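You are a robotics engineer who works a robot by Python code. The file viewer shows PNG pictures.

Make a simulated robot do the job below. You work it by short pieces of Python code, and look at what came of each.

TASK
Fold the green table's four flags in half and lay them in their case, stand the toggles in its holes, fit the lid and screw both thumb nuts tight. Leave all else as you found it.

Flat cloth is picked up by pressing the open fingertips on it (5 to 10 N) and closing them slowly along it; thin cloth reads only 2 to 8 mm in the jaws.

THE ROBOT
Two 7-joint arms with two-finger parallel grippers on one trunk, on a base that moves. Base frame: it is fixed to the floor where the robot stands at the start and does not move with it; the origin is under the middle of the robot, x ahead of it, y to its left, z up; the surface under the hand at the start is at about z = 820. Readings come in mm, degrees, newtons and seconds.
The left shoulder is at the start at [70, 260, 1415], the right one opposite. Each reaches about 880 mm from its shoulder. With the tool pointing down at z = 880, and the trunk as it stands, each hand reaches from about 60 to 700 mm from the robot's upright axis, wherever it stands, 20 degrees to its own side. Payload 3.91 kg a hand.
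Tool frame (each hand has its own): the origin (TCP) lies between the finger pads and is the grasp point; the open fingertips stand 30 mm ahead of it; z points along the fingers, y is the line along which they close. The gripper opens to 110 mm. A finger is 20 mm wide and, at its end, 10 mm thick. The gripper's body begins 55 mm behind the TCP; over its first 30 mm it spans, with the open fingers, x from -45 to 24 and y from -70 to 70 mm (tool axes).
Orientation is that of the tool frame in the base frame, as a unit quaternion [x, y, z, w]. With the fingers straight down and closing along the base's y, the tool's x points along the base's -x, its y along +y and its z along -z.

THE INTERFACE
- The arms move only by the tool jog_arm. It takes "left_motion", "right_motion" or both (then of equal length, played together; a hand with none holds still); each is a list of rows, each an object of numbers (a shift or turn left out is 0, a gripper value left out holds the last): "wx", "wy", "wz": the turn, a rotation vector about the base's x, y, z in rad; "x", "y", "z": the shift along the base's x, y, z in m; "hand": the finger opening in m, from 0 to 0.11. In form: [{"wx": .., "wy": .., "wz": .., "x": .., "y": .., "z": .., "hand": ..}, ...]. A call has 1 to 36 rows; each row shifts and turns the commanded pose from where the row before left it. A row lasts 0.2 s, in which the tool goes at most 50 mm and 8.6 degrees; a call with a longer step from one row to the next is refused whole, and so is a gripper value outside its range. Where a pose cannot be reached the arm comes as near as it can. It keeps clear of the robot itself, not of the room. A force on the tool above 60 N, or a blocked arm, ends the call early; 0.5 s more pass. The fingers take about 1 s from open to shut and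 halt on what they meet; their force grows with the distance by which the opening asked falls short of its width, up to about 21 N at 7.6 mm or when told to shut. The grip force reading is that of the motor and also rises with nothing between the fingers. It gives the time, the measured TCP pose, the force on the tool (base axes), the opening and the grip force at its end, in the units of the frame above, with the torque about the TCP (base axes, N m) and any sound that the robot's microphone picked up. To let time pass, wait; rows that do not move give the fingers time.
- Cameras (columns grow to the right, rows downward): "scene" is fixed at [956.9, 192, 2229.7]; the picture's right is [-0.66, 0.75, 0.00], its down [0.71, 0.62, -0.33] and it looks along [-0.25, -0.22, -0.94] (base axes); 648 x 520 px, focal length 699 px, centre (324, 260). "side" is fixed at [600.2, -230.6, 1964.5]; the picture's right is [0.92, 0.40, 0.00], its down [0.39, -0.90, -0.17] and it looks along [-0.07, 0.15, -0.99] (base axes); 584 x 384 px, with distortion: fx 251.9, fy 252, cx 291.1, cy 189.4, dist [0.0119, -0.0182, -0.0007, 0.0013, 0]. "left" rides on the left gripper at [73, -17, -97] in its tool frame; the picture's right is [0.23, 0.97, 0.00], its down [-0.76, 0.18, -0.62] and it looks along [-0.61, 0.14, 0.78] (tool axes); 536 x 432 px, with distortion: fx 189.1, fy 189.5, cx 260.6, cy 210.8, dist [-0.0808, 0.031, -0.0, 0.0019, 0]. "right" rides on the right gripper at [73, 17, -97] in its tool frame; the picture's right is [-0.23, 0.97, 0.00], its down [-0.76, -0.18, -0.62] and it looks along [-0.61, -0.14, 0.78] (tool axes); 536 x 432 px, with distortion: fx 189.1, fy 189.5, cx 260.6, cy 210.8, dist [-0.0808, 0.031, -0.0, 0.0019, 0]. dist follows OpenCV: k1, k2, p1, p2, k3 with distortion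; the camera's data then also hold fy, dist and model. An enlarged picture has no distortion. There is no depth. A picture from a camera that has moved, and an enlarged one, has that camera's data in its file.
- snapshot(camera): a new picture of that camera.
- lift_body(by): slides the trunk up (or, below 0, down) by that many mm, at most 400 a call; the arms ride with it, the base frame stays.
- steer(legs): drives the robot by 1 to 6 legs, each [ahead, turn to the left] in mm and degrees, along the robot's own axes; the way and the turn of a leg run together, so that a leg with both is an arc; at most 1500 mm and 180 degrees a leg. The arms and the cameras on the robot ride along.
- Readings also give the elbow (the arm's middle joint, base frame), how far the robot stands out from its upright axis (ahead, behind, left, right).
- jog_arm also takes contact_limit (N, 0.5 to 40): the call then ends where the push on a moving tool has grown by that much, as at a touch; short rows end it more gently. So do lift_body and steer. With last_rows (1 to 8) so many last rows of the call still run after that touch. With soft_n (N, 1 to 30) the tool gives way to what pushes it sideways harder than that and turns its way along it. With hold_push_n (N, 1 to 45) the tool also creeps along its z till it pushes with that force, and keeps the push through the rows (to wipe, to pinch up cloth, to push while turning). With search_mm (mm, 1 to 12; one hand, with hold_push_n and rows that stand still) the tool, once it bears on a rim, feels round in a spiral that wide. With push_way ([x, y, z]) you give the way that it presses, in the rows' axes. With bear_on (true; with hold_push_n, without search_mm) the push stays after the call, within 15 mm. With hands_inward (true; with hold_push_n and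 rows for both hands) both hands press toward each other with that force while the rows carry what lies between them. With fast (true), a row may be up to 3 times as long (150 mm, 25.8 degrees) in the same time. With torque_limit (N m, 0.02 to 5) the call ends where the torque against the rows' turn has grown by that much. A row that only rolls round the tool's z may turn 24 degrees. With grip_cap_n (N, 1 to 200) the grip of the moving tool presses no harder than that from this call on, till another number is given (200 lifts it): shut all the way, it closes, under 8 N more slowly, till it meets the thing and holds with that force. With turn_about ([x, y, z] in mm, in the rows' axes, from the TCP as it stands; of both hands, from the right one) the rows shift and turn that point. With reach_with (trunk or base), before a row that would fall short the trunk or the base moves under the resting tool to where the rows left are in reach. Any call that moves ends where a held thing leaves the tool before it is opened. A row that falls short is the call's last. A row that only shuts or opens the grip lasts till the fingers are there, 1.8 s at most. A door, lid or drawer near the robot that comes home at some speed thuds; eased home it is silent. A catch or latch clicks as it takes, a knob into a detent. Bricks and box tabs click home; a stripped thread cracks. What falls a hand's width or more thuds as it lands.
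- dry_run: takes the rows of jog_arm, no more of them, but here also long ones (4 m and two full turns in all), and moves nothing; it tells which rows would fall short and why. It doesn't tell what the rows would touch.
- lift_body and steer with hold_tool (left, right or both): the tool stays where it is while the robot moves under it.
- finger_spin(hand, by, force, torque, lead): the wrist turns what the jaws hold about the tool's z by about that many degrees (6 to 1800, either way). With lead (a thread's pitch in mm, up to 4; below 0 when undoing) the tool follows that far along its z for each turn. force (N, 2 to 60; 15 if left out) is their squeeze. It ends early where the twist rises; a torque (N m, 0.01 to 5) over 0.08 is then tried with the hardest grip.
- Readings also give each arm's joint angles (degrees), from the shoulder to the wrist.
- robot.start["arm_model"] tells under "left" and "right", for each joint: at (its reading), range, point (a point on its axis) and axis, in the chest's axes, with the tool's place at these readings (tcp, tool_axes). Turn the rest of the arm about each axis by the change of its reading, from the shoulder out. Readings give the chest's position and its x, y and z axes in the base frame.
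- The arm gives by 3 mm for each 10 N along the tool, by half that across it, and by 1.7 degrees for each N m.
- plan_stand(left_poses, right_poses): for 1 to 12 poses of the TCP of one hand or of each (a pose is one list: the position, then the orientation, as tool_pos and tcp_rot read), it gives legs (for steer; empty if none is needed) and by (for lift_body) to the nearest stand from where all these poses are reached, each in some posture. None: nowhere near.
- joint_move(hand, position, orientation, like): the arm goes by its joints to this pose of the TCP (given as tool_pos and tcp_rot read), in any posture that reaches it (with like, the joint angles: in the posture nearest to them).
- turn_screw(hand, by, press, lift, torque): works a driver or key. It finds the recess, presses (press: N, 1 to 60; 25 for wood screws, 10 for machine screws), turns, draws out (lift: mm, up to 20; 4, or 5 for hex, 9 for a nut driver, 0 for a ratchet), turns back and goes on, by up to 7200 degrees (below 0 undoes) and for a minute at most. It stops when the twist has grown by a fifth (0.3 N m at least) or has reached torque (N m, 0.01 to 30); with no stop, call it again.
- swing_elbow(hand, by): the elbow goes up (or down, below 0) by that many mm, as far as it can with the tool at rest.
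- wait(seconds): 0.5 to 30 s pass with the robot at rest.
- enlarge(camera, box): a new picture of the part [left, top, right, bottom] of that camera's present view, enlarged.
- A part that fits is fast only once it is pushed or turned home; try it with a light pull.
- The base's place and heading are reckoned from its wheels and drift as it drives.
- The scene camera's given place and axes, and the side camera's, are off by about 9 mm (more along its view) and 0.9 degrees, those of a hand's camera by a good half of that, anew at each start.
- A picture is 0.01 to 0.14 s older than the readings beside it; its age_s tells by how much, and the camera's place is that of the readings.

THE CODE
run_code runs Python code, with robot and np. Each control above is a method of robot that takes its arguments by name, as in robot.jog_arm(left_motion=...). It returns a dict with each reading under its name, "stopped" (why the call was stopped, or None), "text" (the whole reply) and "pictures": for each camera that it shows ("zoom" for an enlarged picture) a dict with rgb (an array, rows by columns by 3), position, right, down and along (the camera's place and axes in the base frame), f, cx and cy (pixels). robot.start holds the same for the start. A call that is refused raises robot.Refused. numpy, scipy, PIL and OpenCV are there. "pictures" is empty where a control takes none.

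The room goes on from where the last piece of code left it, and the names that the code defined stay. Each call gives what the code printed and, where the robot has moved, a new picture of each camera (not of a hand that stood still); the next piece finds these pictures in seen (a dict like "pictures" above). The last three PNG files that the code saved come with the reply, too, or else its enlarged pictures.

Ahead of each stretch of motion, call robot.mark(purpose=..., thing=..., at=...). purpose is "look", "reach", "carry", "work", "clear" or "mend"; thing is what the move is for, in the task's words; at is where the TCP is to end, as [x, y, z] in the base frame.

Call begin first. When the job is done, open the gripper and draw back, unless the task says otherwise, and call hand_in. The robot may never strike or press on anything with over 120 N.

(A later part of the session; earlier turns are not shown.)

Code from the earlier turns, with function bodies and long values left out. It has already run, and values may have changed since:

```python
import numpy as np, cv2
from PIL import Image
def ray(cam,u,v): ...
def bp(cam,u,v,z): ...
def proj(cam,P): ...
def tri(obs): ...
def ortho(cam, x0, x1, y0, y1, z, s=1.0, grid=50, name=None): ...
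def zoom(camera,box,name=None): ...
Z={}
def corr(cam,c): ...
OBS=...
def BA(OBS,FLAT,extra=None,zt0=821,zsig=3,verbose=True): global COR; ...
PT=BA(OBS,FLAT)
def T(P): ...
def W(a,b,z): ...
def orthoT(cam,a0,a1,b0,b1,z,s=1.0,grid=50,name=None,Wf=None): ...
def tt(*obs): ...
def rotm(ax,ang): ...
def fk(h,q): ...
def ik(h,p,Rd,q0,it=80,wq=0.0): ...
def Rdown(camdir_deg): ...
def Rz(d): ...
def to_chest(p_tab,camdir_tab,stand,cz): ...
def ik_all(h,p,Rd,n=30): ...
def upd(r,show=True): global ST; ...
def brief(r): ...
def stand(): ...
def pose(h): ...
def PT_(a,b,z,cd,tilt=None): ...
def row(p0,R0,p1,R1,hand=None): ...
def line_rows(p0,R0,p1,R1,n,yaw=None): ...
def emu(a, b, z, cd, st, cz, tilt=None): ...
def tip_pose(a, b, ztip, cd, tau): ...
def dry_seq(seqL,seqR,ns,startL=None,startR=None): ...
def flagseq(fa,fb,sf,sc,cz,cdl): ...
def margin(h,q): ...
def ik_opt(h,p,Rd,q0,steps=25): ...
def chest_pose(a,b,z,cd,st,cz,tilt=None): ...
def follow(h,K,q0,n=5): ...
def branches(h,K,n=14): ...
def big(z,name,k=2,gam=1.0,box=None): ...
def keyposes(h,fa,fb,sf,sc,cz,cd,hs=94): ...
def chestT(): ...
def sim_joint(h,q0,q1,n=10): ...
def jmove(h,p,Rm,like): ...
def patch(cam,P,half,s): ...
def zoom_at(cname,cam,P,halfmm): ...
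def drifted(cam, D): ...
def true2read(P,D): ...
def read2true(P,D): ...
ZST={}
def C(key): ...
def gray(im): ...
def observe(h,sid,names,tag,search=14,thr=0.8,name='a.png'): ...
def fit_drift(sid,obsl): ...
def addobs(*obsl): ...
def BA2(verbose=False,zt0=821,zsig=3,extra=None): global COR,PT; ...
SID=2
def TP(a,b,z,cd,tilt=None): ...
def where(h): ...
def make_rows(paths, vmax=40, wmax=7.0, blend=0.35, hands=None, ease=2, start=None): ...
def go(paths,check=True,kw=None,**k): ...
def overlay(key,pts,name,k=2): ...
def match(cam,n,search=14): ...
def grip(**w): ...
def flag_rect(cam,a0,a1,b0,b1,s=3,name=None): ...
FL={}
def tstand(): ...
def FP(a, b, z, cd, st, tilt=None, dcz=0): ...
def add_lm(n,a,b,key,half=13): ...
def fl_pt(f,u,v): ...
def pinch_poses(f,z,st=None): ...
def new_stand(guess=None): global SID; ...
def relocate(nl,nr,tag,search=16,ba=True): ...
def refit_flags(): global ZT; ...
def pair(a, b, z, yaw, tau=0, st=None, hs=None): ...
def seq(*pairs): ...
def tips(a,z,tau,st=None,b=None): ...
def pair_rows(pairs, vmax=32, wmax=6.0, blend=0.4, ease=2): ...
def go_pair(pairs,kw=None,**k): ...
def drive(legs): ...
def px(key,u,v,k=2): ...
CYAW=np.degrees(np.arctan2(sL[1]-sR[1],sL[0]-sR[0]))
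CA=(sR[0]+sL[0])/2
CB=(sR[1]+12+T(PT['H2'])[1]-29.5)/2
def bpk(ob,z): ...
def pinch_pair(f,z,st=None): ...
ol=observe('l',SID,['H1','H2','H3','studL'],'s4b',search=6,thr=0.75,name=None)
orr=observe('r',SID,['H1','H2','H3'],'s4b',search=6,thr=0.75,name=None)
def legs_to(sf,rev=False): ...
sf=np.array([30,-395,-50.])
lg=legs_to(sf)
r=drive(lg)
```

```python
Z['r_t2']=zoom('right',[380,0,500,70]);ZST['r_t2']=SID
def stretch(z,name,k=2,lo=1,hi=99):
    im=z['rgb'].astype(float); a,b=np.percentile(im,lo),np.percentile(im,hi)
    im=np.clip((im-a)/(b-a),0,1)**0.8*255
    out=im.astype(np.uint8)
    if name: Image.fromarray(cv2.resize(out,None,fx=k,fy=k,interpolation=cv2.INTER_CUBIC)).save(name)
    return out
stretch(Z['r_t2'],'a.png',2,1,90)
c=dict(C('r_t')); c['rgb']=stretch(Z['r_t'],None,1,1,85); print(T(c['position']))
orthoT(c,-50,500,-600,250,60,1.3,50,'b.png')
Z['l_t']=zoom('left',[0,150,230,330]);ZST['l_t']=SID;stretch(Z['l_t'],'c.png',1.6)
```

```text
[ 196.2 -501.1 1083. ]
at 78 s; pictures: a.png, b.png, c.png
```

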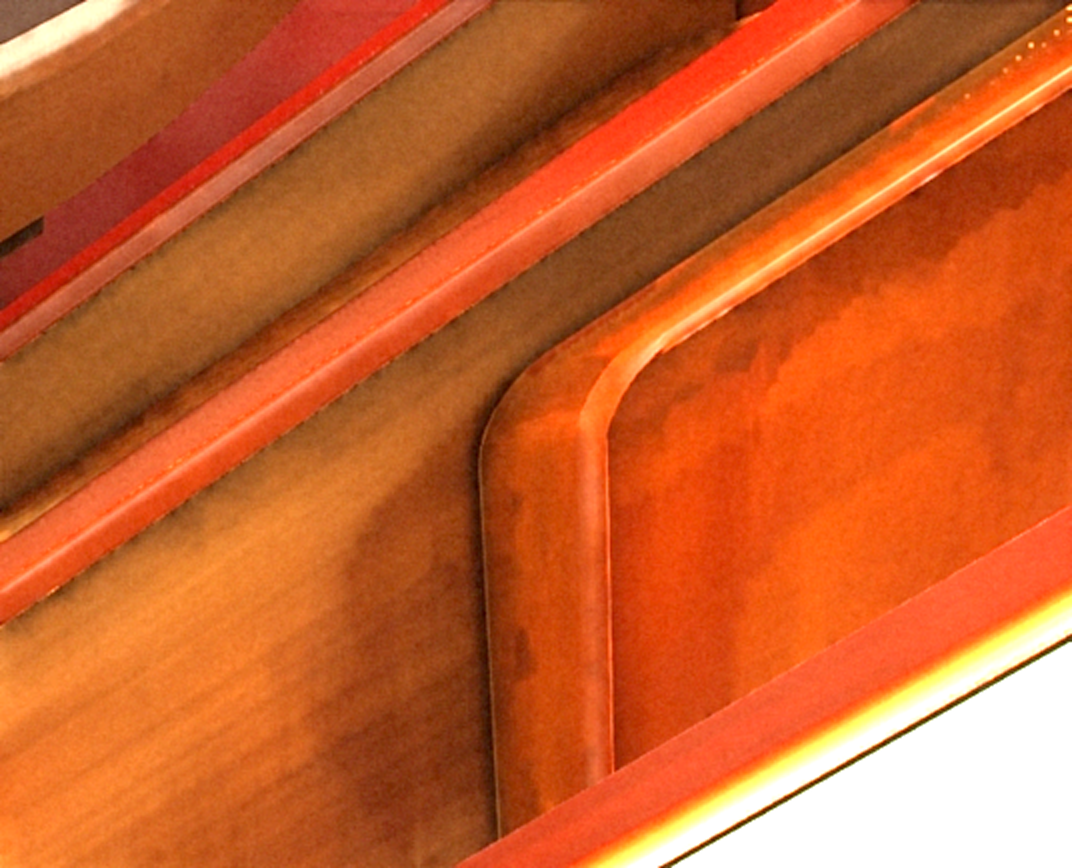

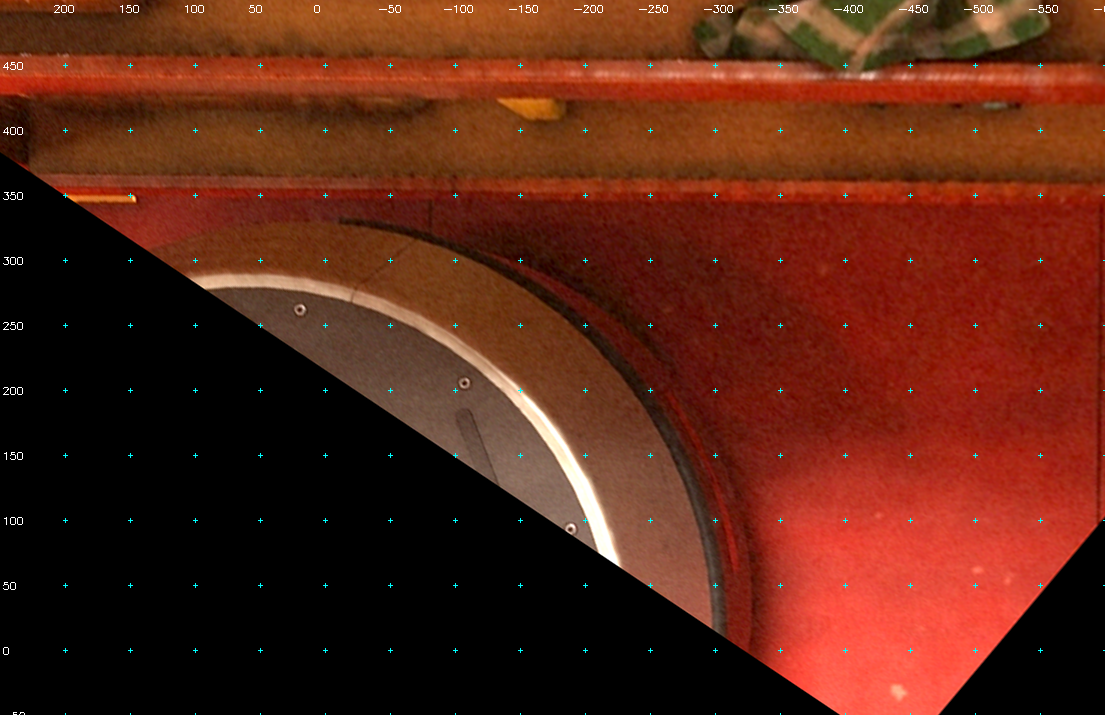

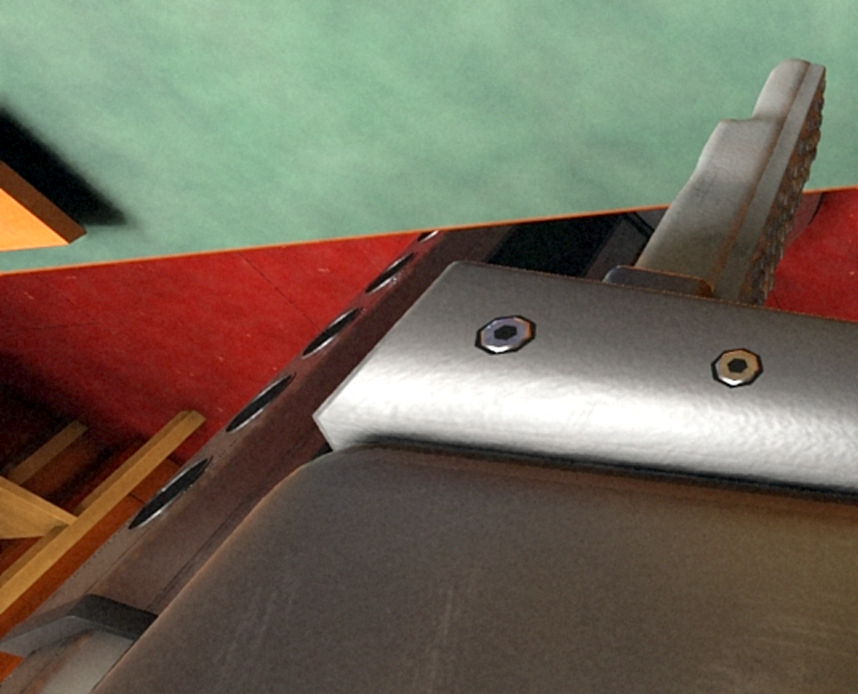

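```python
def sim_legs(s,legs):
    a,b,h=s
    for d,w in legs:
        hm=np.radians(h+w/2); ch=d*np.sinc(w/360.); a+=ch*np.cos(hm); b+=ch*np.sin(hm); h+=w; print('   ',np.array([a,b,h]))
ol=observe('l',SID,['red0','red1','red2','red3','red5','red7','red9','red10','red11'],'s5',search=14,thr=0.9,name=None)
fit_drift(SID,[ol]); ts=tstand(); print(ts)
lg=[[-95,-8],[0,-90-(ts[2]-8)],[400,0],[62,40]]; sim_legs(ts,lg)
```

```text
red0 0.99 [-1.5 -3.2] | red1 0.99 [-1.5 -3.5] | red2 0.99 [-1.5 -3.2] | red3 0.99 [-1.8 -3.2] | red5 0.99 [-1.8 -3. ] | red7 0.99 [-2. -3.] | red9 0.98 [-1.2 -2.8] | 
drift [0.47, 13.62, 1.59] rms 0.14
[ 31.8 -45.2 -68.7]
    [  3.6  45.4 -76.7]
    [  3.6  45.4 -90. ]
    [   3.6 -354.6  -90. ]
    [  24.4 -411.7  -50. ]
at 78 s; pictures: 262_zoom.png, 263_zoom.png, 264_zoom.png
```

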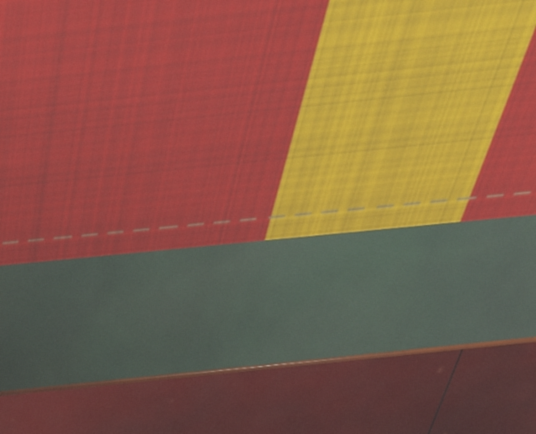

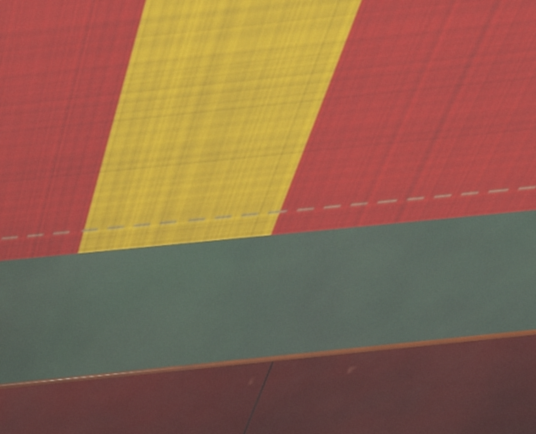

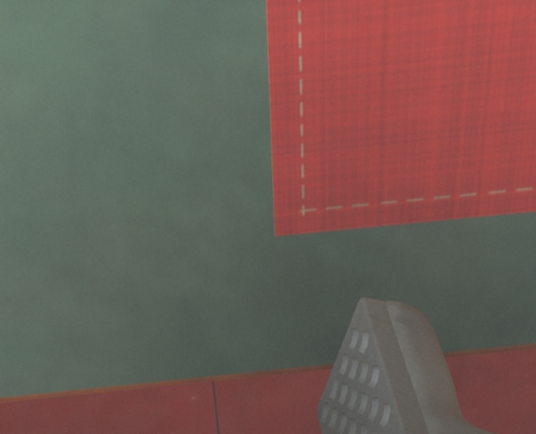

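```python
robot.mark(purpose='mend',thing='red flag with yellow cross',at=pinch_pair('red',851)['right'][0].tolist())
r=drive([[-95,-8],[0,-13.3]])
if not r['stopped']:
    ts=tstand(); robot.mark(purpose='reach',thing='red flag with yellow cross',at=pinch_pair('red',851)['right'][0].tolist())
    r=drive([[ts[1]+355,2*(-90-ts[2]) if abs(-90-ts[2])>0.4 else 0],[62,40-(-90-ts[2])]])
```

```text
t 80.2 stopped: None
  left T [ 154.3 -629.6  990.3] camdir -43.7 zT [-0.001, 0.003, -1.0] F [-0.7 -0.3  0.3] w 59.9 g 0.0 q [  96.2    5.2 -119.2   47.9  -72.3   23.6    3.4]
  right T [  17.5 -499.8  990.4] camdir 136.1 zT [-0.004, 0.005, -1.0] F [ 0.1 -0.2 -0.3] w 60.3 g 0.0 q [  98.2   -9.1 -111.5   70.   -71.3   15.4  121.7]
  stand [  4.5  43.9 -92.5] chest z 1278.5
planned [  3.6  45.4 -90. ] reckoned [  3.3  43.4 -90.2]
t 84.7 stopped: None
  left T [ 558.8 -804.5  990.6] camdir -2.8 zT [-0.002, 0.002, -1.0] F [-0.3 -0.3  0.4] w 59.9 g 0.0 q [  96.2    5.2 -119.2   47.9  -72.3   23.6    3.4]
  right T [ 370.7 -796.   990.8] camdir -183.0 zT [-0.004, 0.001, -1.0] F [ 0.   0.1 -0.3] w 60.3 g 0.1 q [  98.2   -9.1 -111.4   70.   -71.4   15.3  121.7]
  stand [   9.8 -388.8  -51.5] chest z 1278.5
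planned [  22.6 -412.2  -50.4] reckoned [  21.  -388.9  -50.5]
at 85 s; pictures: scene, right, left, side
```

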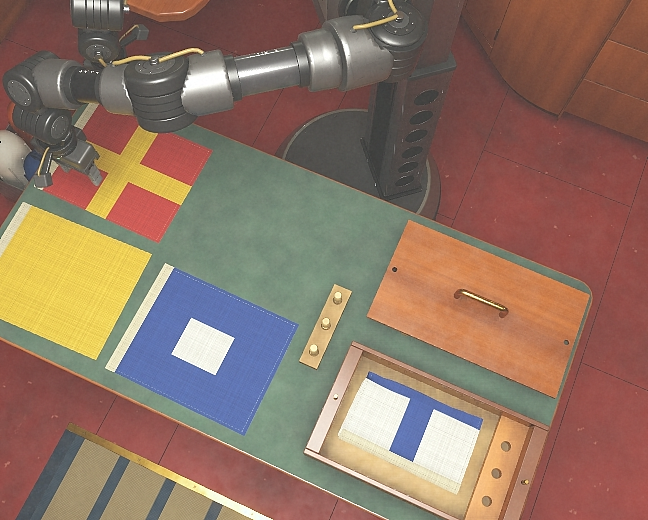

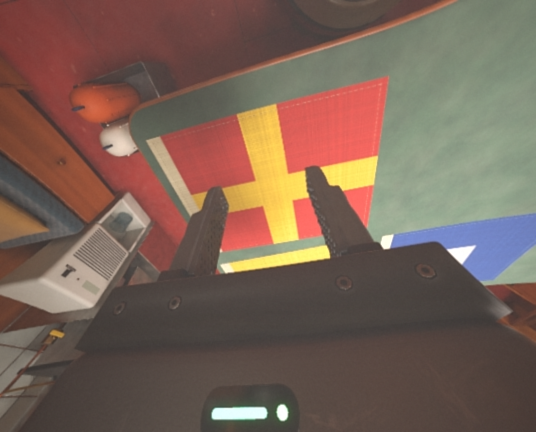

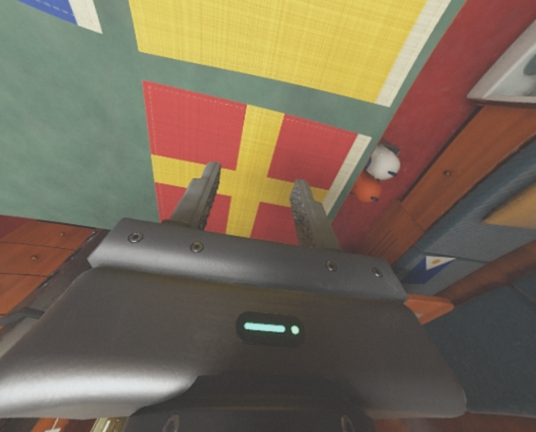

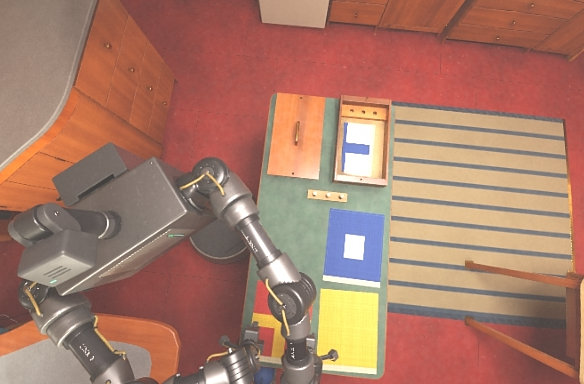

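```python
ol=observe('l',SID,['red0','red1','red2','red3','red4','red6','red8','red10','yelNL','blueNR'],'s7a',search=24,thr=0.93,name=None)
orr=observe('r',SID,['red0','red1','red2','red3','red5','red7','red9','red11'],'s7a',search=24,thr=0.93,name=None)
fit_drift(SID,[ol,orr]); addobs(ol,orr); BA2(zt0=820.5,zsig=1); refit_flags(); print(tstand(),where('left'),where('right'))
pp=pinch_pair('red',855); print(robot.dry_run(**make_rows(seq(pp,pinch_pair('red',847))))['text'])
Image.fromarray(np.zeros((8,8,3),np.uint8)).save('a.png')
```

```text
red0 0.99 [-13.8  -1. ] | red1 0.97 [-14.5  -1. ] | red2 0.99 [-13.5  -0.2] | red3 0.98 [-14.5  -0.2] | red4 0.99 [-13.8  -2. ] | red6 0.99 [-14.5  -2. ] | red8 0.99 [-11.8  -2. ] | red10 0.97 [-15.8  -1. ] | yelNL 0.98 [-11.8  -3.2] | blueNR 0.99 [-11.2  -3.2] | 
red0 0.99 [-14.   -0.5] | red1 0.97 [-14.8  -0.5] | red2 0.98 [-14.   0.] | red3 0.98 [-14.8   0.2] | red5 0.99 [-14.2   1.2] | red7 0.98 [-14.8   1.2] | red9 0.98 [-12.5   1. ] | red11 0.98 [-16.   0.] | 
drift [9.1, 11.33, 1.77] rms 0.27
[[-4.01, 0.11, -13.06, -0.07, 0.45, 0.3], [-1.98, 7.35, -12.72, -0.12, -0.05, 0.68], [2.49, 3.85, -9.97, -0.16, -0.18, 0.38], [-3.36, -2.3, 4.38, 0.03, -0.0, 0.4]] zt 821.6 {0: [0.0, 0.0, 0.0], 2: [2.49, -7.23, -1.04], 3: [1.38, 7.75, 0.9], 4: [3.29, -9.42, -1.09], 5: [-31.87, 251.94, 28173.11], 6: [0.31, 19.8, 2.32], 7: [8.9, 11.37, 1.79]} rms 0.48
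worst [('batL_FL', 'l_case', np.float64(1.6)), ('lidFL', 'sd_mid', np.float64(1.3)), ('batL_NL', 'sd_nut', np.float64(1.1)), ('H2', 'l_s4a_H2', np.float64(1.1)), ('T1', 'l_tog', np.float64(1.1)), ('blueNL', 'r_tog', np.float64(1.1))]
821.580971519882 {'cross': ([499.29998779296875, -443.8999938964844], 0.62), 'red': ([497.29998779296875, -793.2000122070312], -1.33), 'blue': ([788.7999877929688, -445.79998779296875], -1.34), 'yel': ([781.0, -793.7999877929688], 1.16)}
[  29.5 -395.   -49.7] (array([ 591.1, -793.4,  990.6]), -1.1, [-0.002, 0.002, -1.0]) (array([ 402.9, -790.8,  990.8]), 178.8, [-0.004, 0.001, -1.0])
every row is in reach
at 85 s; pictures: scene, side, a.png
```

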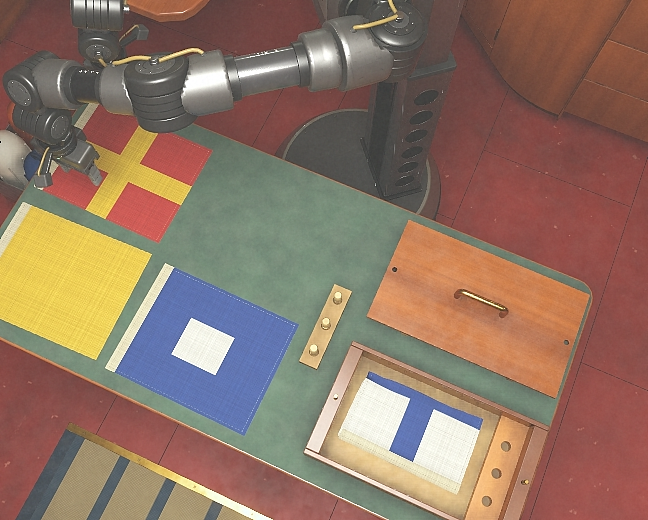

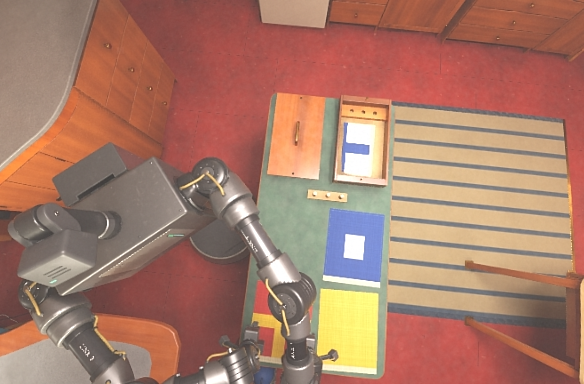

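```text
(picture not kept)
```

```python
OBS['studR']=[o for o in OBS['studR'] if o[0]!='r_t']
NM={'cross':'white flag with blue cross','red':'red flag with yellow cross','blue':'blue flag with white square','yel':'yellow flag'}
def pinch(f):
    robot.mark(purpose='reach',thing=NM[f],at=pinch_pair(f,851)['right'][0].tolist())
    r=go(seq(pinch_pair(f,854.5)),vmax=32)
    if not r: return None
    robot.mark(purpose='work',thing=NM[f],at=pinch_pair(f,851)['right'][0].tolist())
    rows=[{}]*5+[{'hand':w/1000,'wz':2e-4*(-1)**i} for i,w in enumerate((55,50,45,40,35,30,25,20,15,0))]+[{}]*3
    r=upd(robot.jog_arm(left_motion=rows,right_motion=rows,hold_push_n=7)); print(where('left'),where('right')); return r
r=pinch('red')
```

```text
t 86.8 stopped: None
  left T [ 559.  -806.1  854.3] camdir -3.4 zT [-0.003, -0.004, -1.0] F [-0.2 -0.2 -0.2] w 59.9 g 0.0 q [  80.7   -2.3 -128.    28.5  -60.9   27.    -0.7]
  right T [ 372.1 -795.6  853.8] camdir -183.0 zT [-0.004, 0.001, -1.0] F [ 0.   0.1 -0.2] w 60.3 g 0.0 q [  83.8  -13.4 -121.    57.   -61.7   10.3  116.2]
  stand [   9.8 -388.8  -51.5] chest z 1278.8
  true left (array([ 591.4, -795. ,  854.3]), -1.6, [-0.003, -0.004, -1.0]) err [ 0.   0.4 -0.2]
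  true right (array([ 404.3, -790.3,  853.8]), 178.8, [-0.004, 0.001, -1.0]) err [ 0.8  0.9 -0.7]
t 91.1 stopped: None
  left T [ 559.4 -805.4  851.5] camdir -3.0 zT [0.001, 0.004, -1.0] F [-0.4  3.6  7.1] w 2.0 g 20.6 q [  79.6   -4.2 -131.8   24.4  -60.2   30.9   -0.5]
  right T [ 372.  -794.5  850.8] camdir -183.2 zT [-0.001, -0.004, -1.0] F [-1.2  0.8  7.7] w 2.0 g 20.4 q [  83.1  -13.6 -121.    56.1  -61.7   10.   115.8]
  stand [   9.8 -388.8  -51.5] chest z 1278.8
(array([ 591.8, -794.3,  851.5]), -1.2, [0.001, 0.004, -1.0]) (array([ 404.2, -789.3,  850.8]), 178.6, [-0.001, -0.004, -1.0])
at 91 s; pictures: scene, right, left, side
```

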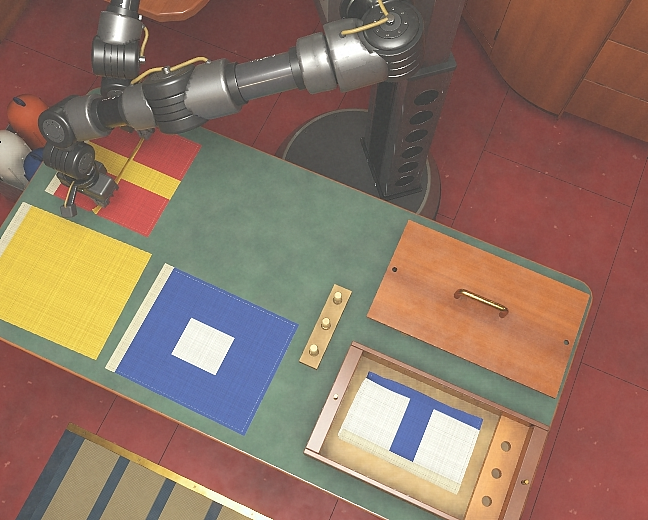

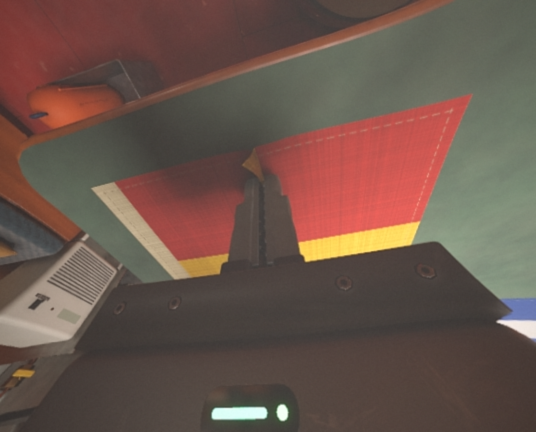

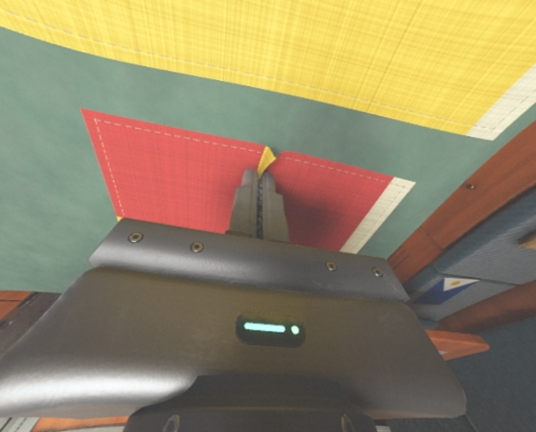

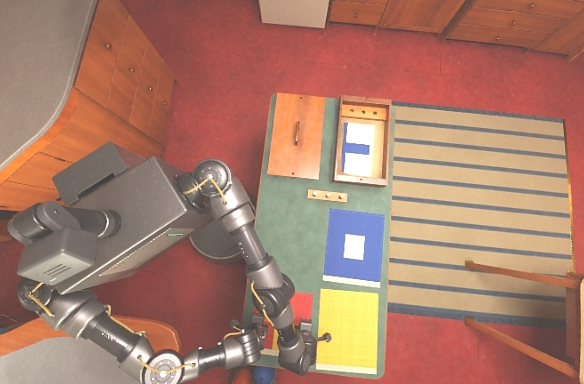

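```python
SCASE=np.array([32,-85,7.])
def lift_flag(f,close=False):
    c=FL[f]['c']; y=FL[f]['yaw']
    robot.mark(purpose='work',thing=NM[f],at=pair(c[0],c[1],1010,y)['right'][0].tolist())
    end=pair(660,0,1088,76,12,SCASE) if close else tips(CA+62,1062,35,SCASE)
    rows=pair_rows([pair(c[0],c[1],1015,y),end],vmax=24,wmax=5.5,blend=0.25)
    for h in rows: rows[h]=[{'z':0.003}]+rows[h]
    t=robot.dry_run(**rows)['text']; print(len(rows['left_motion']),t)
    if t.startswith('every'): return upd(robot.jog_arm(**rows))
r=lift_flag('red',close=True)
ts=tstand(); lg=[[-70,-90-ts[2]],[-238,0],[0,97/1.012],[26,0]]; sim_legs(ts,lg)
```

```text
15 every row is in reach
t 94.6 stopped: None
  left T [ 499.2 -852.4 1088.4] camdir 17.2 zT [0.06, -0.203, -0.977] F [0.1 0.2 0.1] w 2.0 g 21.0 q [ 104.7    7.1 -108.    64.4  -71.5   12.9   38.1]
  right T [ 321.7 -908.7 1087.5] camdir -162.5 zT [0.058, -0.197, -0.979] F [ 0.1  0.2 -0.1] w 2.0 g 20.0 q [ 112.9    2.6 -118.1   82.4  -68.6   14.6   99.8]
  stand [   9.8 -388.8  -51.5] chest z 1279.3
    [   5.8 -330.7  -90. ]
    [  5.8 -92.7 -90. ]
    [  5.8 -92.7   5.8]
    [ 31.7 -90.    5.8]
at 95 s; pictures: scene, right, left, side
```

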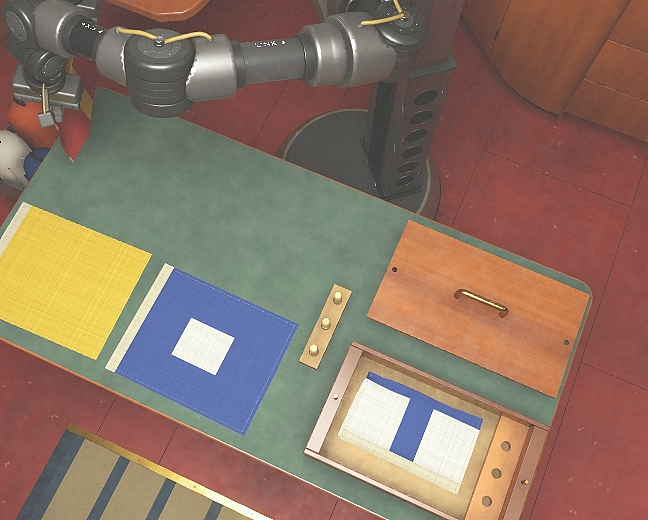

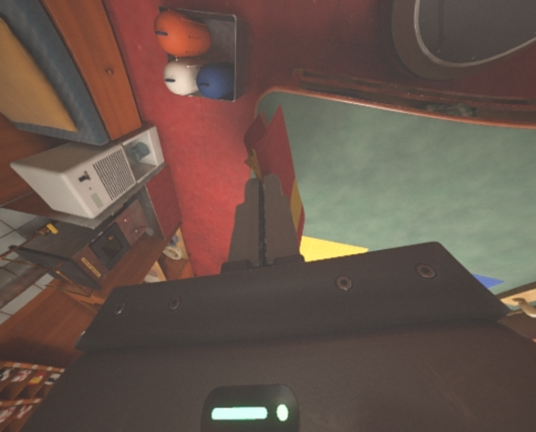

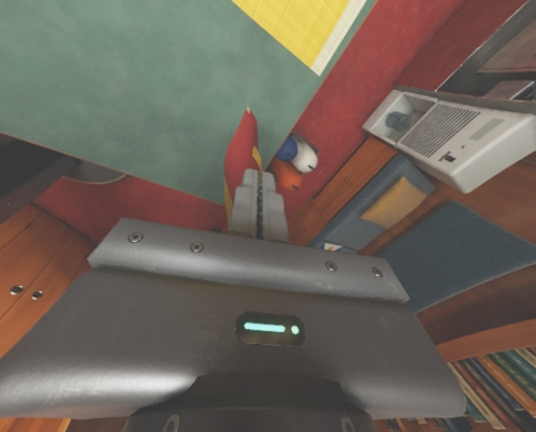

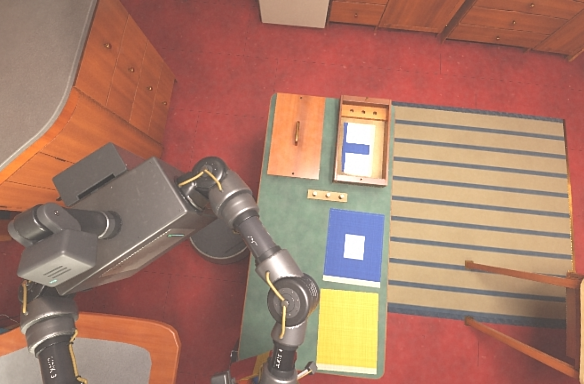

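```python
robot.mark(purpose='carry',thing=NM['red'],at=tips(726,852,21)['right'][0].tolist())
r=drive([[-76,-90-ts[2]],[-236,0],[0,97/1.012]])
ol=observe('l',SID,['H1','H2','H3','T1','T2','T3','rackNL','rackNR','rackFR'],'s8a',search=24,thr=0.8,name='a.png')
orr=observe('r',SID,['H1','H2','H3','T1','T2','T3','rackNL','rackNR','rackFR','blueNL'],'s8a',search=24,thr=0.8,name='b.png')
```

```text
t 103.0 stopped: None
  left T [ 657.    64.4 1087.5] camdir 73.3 zT [0.201, -0.06, -0.978] F [-0.1 -0.5  0.2] w 2.0 g 21.1 q [ 104.6    6.9 -108.    64.1  -71.6   12.9   37.8]
  right T [ 605.1 -114.5 1087.2] camdir -106.4 zT [0.197, -0.056, -0.979] F [ 0.1 -0.1  0.1] w 2.0 g 20.8 q [ 112.8    2.9 -117.8   82.6  -68.6   14.3   99.9]
  stand [ -2.5 -86.9   4.7] chest z 1279.3
planned [  3.8 -89.2   5.8] reckoned [ 12.6 -93.4   4.6]
T1 0.27 [0. 7.] | T2 0.37 [20.8 19. ] | T3 0.37 [22.5  8.8] | rackNL 0.74 [13. -4.] | rackNR 0.74 [10.  22.5] | rackFR 0.15 [-10.   17.2] | 
H1 0.43 [20.2  1.2] | H2 0.00 [-24.  24.] | H3 0.00 [17.5 24. ] | T1 0.89 [10.2 -3. ] | T2 0.89 [10.2 -3. ] | T3 0.89 [10.5 -3.2] | rackNL 0.97 [10.2 -3.5] | rackFR 0.89 [10.8 -3.2] | blueNL 0.99 [10.2 -3.2] |
at 104 s; pictures: scene, right, left, side, a.png, b.png
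```

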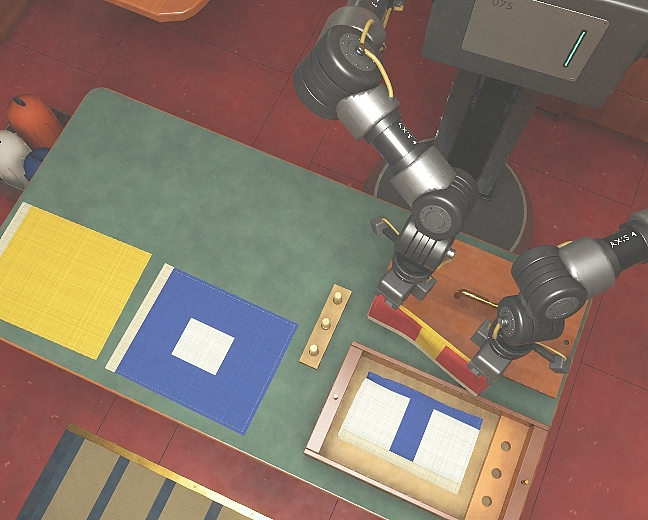

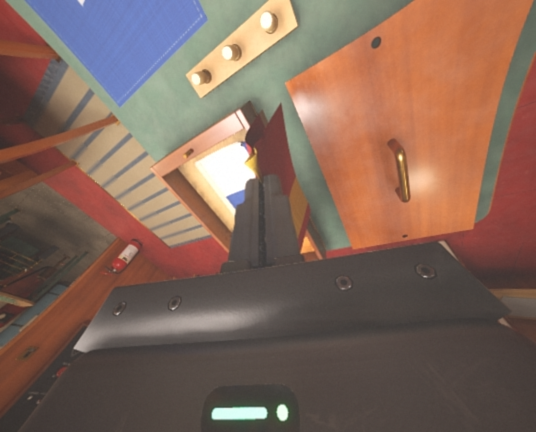

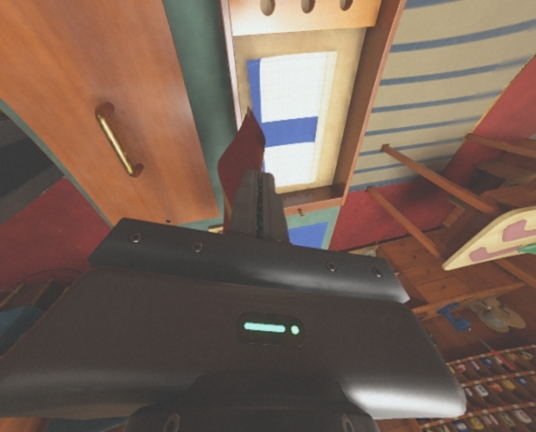

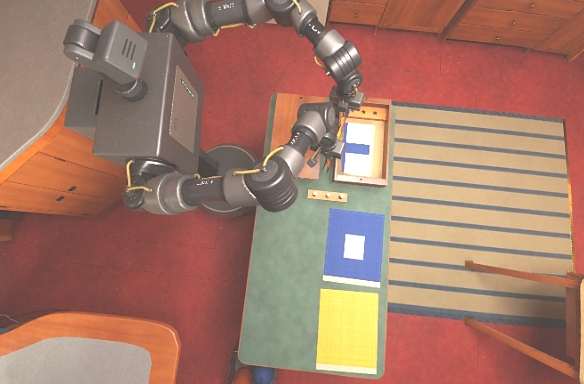

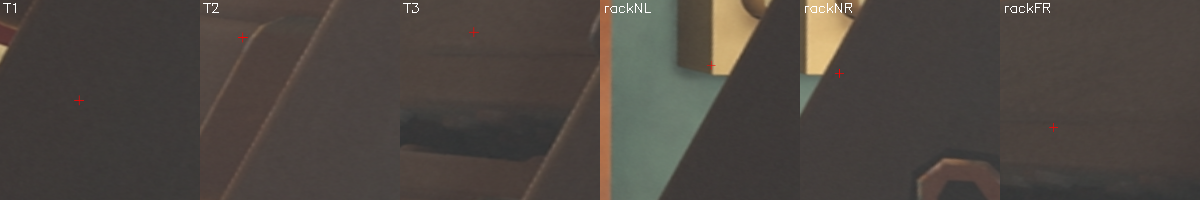

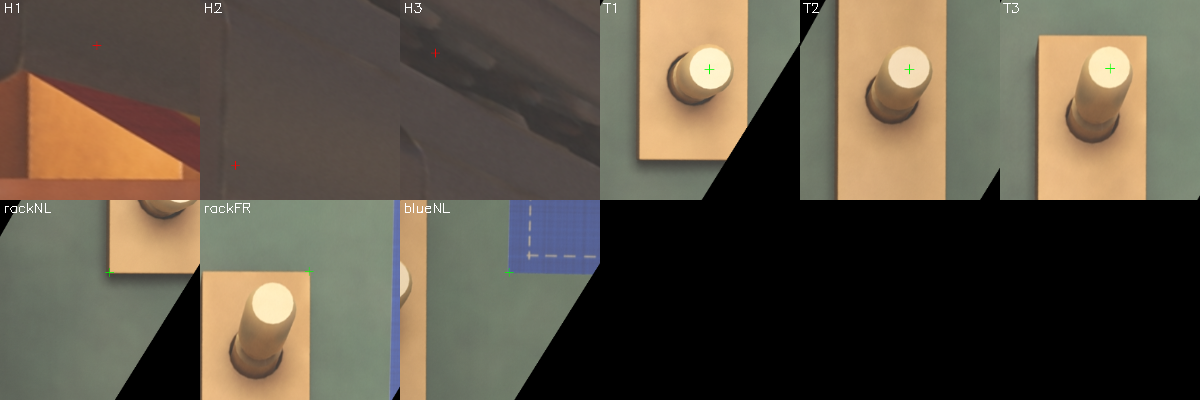

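```python
fit_drift(SID,[orr]); ts=tstand(); print(ts)
def lay_pairs(dz=0,st=None): return [tips(870,958+dz,36,st),tips(836,943+dz,35,st),tips(790,905+dz,30,st),tips(752,872+dz,26,st),tips(727,850+dz,21,st)]
for st in([33,-87,7],[33,-87,5],[33,-87,9]):
    print(st,robot.dry_run(**pair_rows([tips(852,1055,35,st)]+lay_pairs(3,st),vmax=32,blend=0.3))['text'])
```

```text
drift [5.57, -2.21, -0.08] rms 0.18
[  2.3 -90.    4.6]
[33, -87, 7] every row is in reach
[33, -87, 5] every row is in reach
[33, -87, 9] left hand would fall short: row 9 (row 9: joint 3 at its end (1 is at the shoulder); short by 31.0 mm and 0.0 degrees; another posture of the arm reaches the last pose; with reach_with the robot looks for a place from which the rows are in reach)
at 104 s; pictures: scene, side
```

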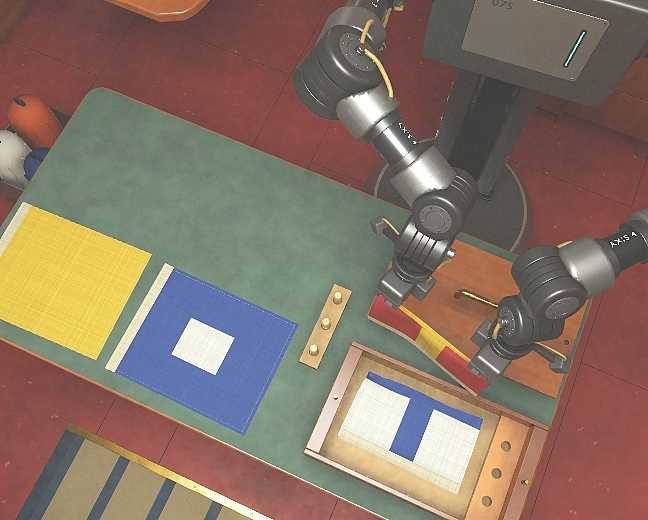

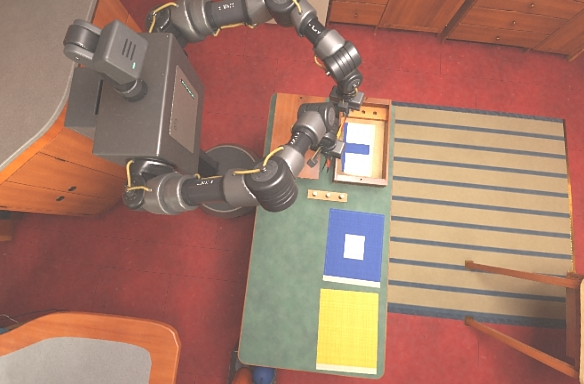

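```python
r=drive([[31,0.5]])
if not r['stopped']: r=go_pair([tips(852,1050,35)],vmax=30,wmax=5.5)
ol=observe('l',SID,['H1','H2','H3','T1'],'s9a',search=10,thr=0.75,name=None)
orr=observe('r',SID,['H2','H3'],'s9a',search=10,thr=0.75,name=None)
Z['r_9a']=zoom('right',[230,0,450,200]);ZST['r_9a']=SID;big(Z['r_9a'],'a.png',2,0.7)
Z['l_9a']=zoom('left',[150,60,300,240]);ZST['l_9a']=SID;big(Z['l_9a'],'b.png',2,0.7)
```

```text
t 105.4 stopped: None
  left T [ 689.3   74.8 1084.9] camdir 73.9 zT [0.198, -0.06, -0.978] F [ 0.2 -0.9 -0.5] w 2.0 g 21.1 q [ 104.5    6.9 -108.    64.   -71.7   12.9   37.7]
  right T [ 639.2 -104.8 1084.9] camdir -105.7 zT [0.192, -0.054, -0.98] F [0.4 0.2 0. ] w 2.0 g 20.2 q [ 112.7    2.9 -117.8   82.5  -68.6   14.4   99.8]
  stand [ 29.6 -80.8   5.1] chest z 1279.2
planned [ 33.2 -87.3   5.1] reckoned [ 34.3 -83.9   5. ]
t 108.2 stopped: None
  left T [ 826.9  105.8 1077.1] camdir 90.1 zT [0.577, 0.002, -0.817] F [-0.2 -0.4  0.1] w 2.0 g 21.1 q [  96.8    0.1 -111.6   36.6  -53.     1.    37.1]
  right T [ 826.4  -80.7 1075.8] camdir -90.4 zT [0.575, -0.002, -0.818] F [ 0.1 -0.2  0.5] w 2.0 g 20.1 q [ 100.1   -9.2 -127.3   37.   -53.1    6.7   62. ]
  stand [ 29.2 -80.8   5.1] chest z 1279.0
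  true left (array([ 832. ,  101.4, 1077.1]), 90.0, [0.577, 0.001, -0.817]) err [-3.2 -1.1  2.5]
  true right (array([ 831.2,  -85.1, 1075.8]), -90.5, [0.575, -0.003, -0.818]) err [-2.8 -1.5  1.2]
H2 0.84 [-1.5 -0.2] | H3 0.84 [-1.5 -0.2] | T1 0.80 [-1.   0.8] | 
H2 0.89 [-1.2  0.5] | H3 0.93 [-1.2  0.8] |
at 110 s; pictures: scene, right, left, side, a.png, b.png
```

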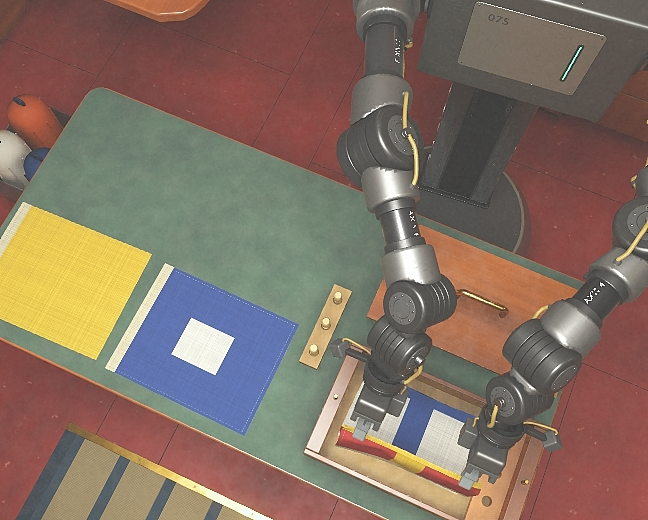

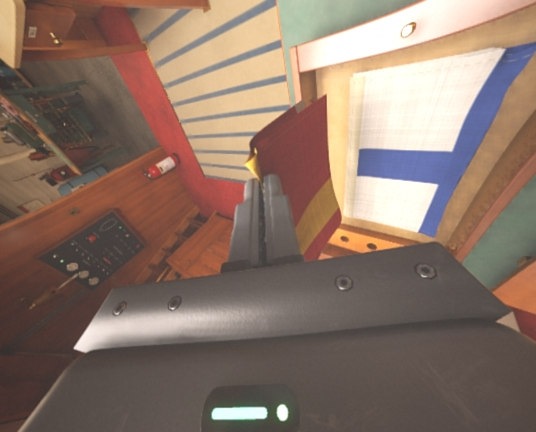

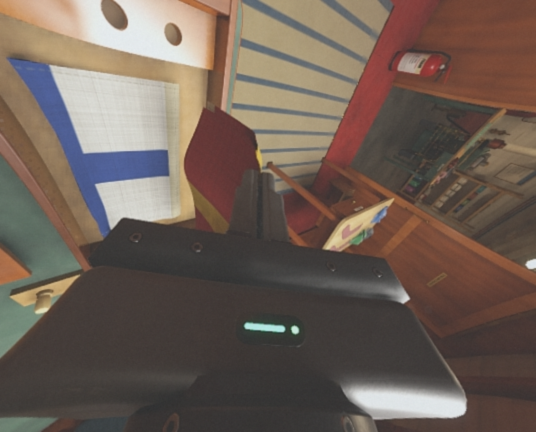

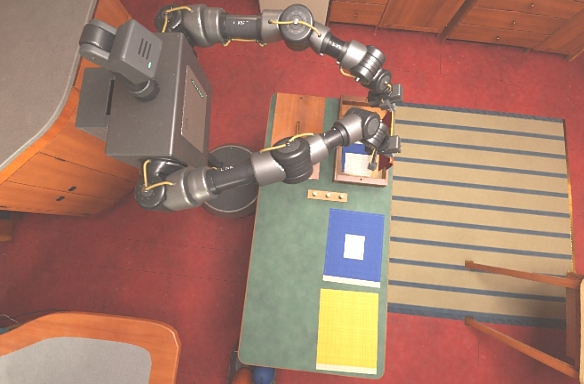

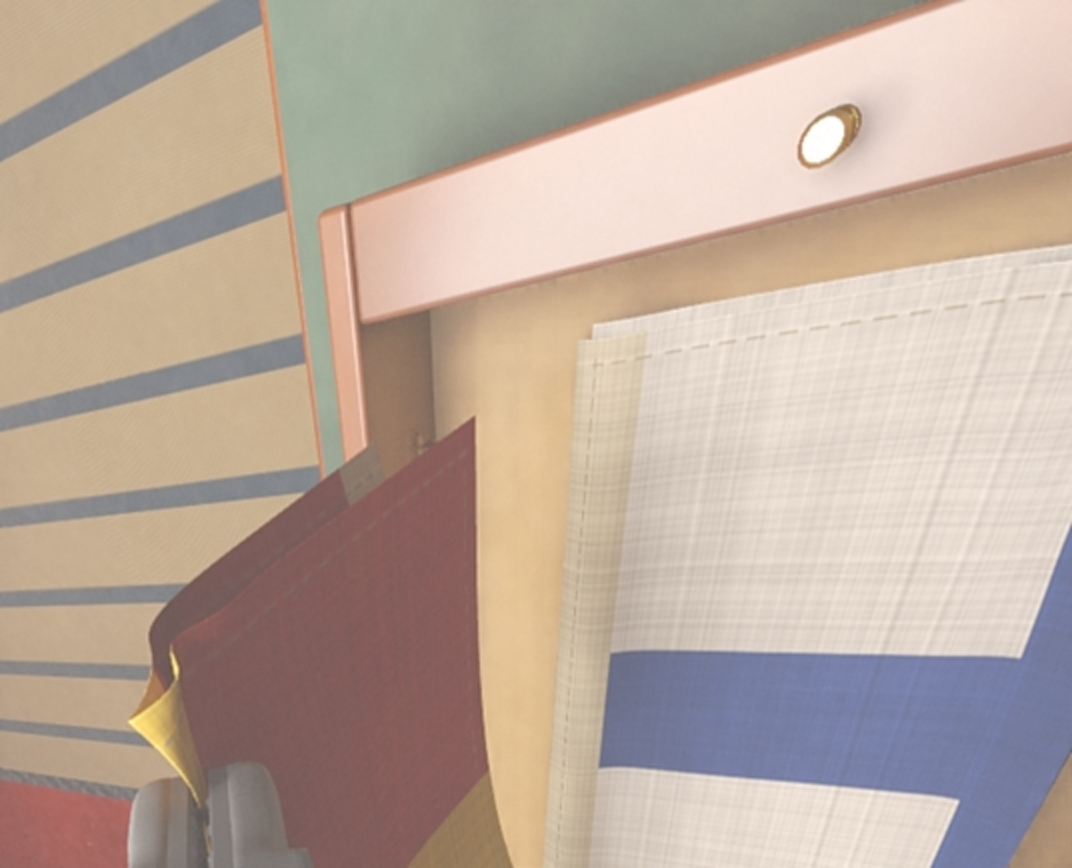

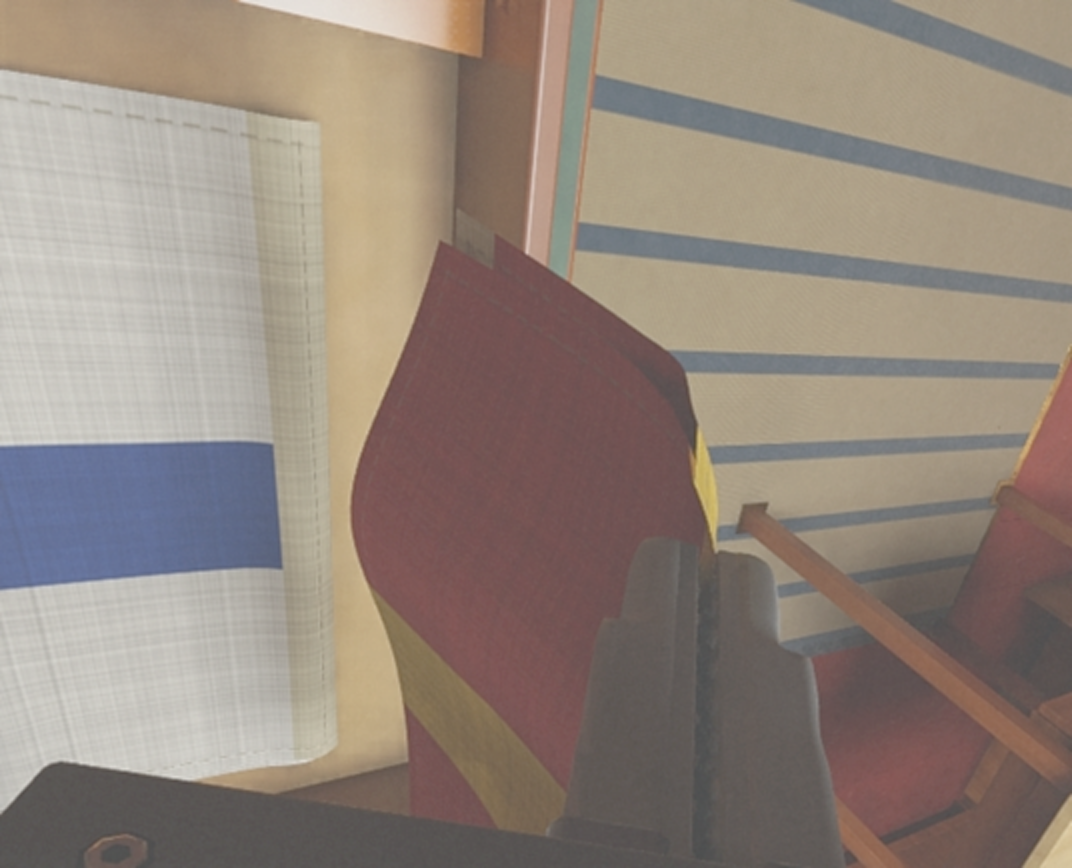

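```python
orr['studR']=px('r_9a',823,138)
fit_drift(SID,[ol,orr]); addobs(ol,orr); BA2(zt0=820.5,zsig=1,verbose=['studL','studR','H2']); print(tstand(),where('left'),where('right'))
for z in(922,930):
    print(z,[bpk(px('r_9a',u,v),z) for u,v in((475,417),(371,446),(478,700),(512,866))]); print([bpk(px('l_9a',u,v),z) for u,v in((440,241),(457,209),(352,510),(375,592),(408,705))])
print('flag1 edge',bpk(px('r_9a',579,340),829),bpk(px('r_9a',594,324),829),bpk(px('l_9a',320,122),829))
```

```text
drift [6.56, -2.17, -0.15] rms 0.38
[[-3.62, 1.02, -13.0, -0.04, 0.43, 0.3], [-1.76, 6.74, -12.88, -0.14, -0.06, 0.69], [2.63, 3.85, -10.01, -0.17, -0.2, 0.39], [-3.32, -2.26, 4.29, 0.04, -0.01, 0.39]] zt 821.6 {0: [0.0, 0.0, 0.0], 2: [2.51, -7.18, -1.05], 3: [1.32, 7.75, 0.91], 4: [3.35, -9.56, -1.09], 5: [-31.87, 251.94, 28173.11], 6: [0.31, 19.8, 2.32], 7: [8.59, 11.24, 1.81], 8: [5.57, -2.21, -0.08], 9: [6.77, -2.03, -0.12]} rms 0.49
worst [('batL_FL', 'l_case', np.float64(1.6)), ('lidFL', 'sd_mid', np.float64(1.3)), ('T1', 'l_tog', np.float64(1.2)), ('batL_NL', 'sd_nut', np.float64(1.2)), ('lidHL', 'r_s2b_lidHL', np.float64(1.1)), ('blueNL', 'r_tog', np.float64(1.1))]
studL [787.9 228.4 909.7]
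studR [ 785.7 -150.9  909.3]
H2 [787.6 185.3 849.5]
[ 35.3 -83.8   5. ] (array([ 833.3,  101.2, 1077.1]), 90.0, [0.577, 0.001, -0.817]) (array([ 832.4,  -85.3, 1075.8]), -90.5, [0.575, -0.003, -0.818])
922 [array([ 847.2, -117. ,  922. ]), array([ 875.4, -114.1,  922. ]), array([848.1, -40.9, 922. ]), array([837.6,  21.2, 922. ])]
[array([854.1, 123.7, 922. ]), array([858.3, 131.3, 922. ]), array([830.2,  52.4, 922. ]), array([836.2,  24.2, 922. ]), array([846.6, -23.4, 922. ])]
930 [array([ 844.3, -118.4,  930. ]), array([ 871.5, -115.6,  930. ]), array([845.2, -45. , 930. ]), array([835.1,  14.8, 930. ])]
[array([850.9, 125.6, 930. ]), array([854.9, 132.9, 930. ]), array([827.8,  56.6, 930. ]), array([833.5,  29.5, 930. ]), array([843.6, -16.5, 930. ])]
flag1 edge [ 847.5 -116.8  829. ] [ 843.3 -120.2  829. ] [853.7 131.7 829. ]
at 110 s; pictures: none, as the robot has not moved
```

```python
def case_geo():
    global CYAW,CA,CB
    sR,sL=T(PT['studR']),T(PT['studL'])
    CYAW=np.degrees(np.arctan2(sL[1]-sR[1],sL[0]-sR[0])); CA=(sR[0]+sL[0])/2; CB=(sR[1]+12+T(PT['H2'])[1]-29.5)/2
case_geo()
robot.mark(purpose='carry',thing=NM['red'],at=tips(727,853,21)['right'][0].tolist())
r=go_pair([tips(870,958,36),tips(832,944,35),tips(790,909,30),tips(752,875,26),tips(728,853,21)],vmax=18,blend=0.3)
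Z['sc_t']=zoom('scene',[300,350,530,520]);big(Z['sc_t'],'a.png',1.6,0.8)
```

```text
t 114.5 stopped: None
  left T [711.1 105.5 880.5] camdir 89.6 zT [0.356, -0.003, -0.935] F [ 0.  -0.2  0.1] w 2.0 g 21.2 q [  79.5    8.8 -102.8   54.9  -56.4  -13.9   39.4]
  right T [710.8 -79.5 881.5] camdir -90.2 zT [0.359, -0.007, -0.933] F [ 0.1 -0.3  0.4] w 2.0 g 20.7 q [  81.3   -2.2 -109.1   50.6  -59.8  -13.5   59.8]
  stand [ 29.2 -80.8   5.1] chest z 1279.3
  true left (array([717.6, 101. , 880.5]), 89.5, [0.356, -0.003, -0.935]) err [-0.1 -0.4 -0.5]
  true right (array([716.9, -83.9, 881.5]), -90.3, [0.359, -0.007, -0.933]) err [-0.   0.6  0.5]
at 114 s; pictures: scene, right, left, side, a.png
```

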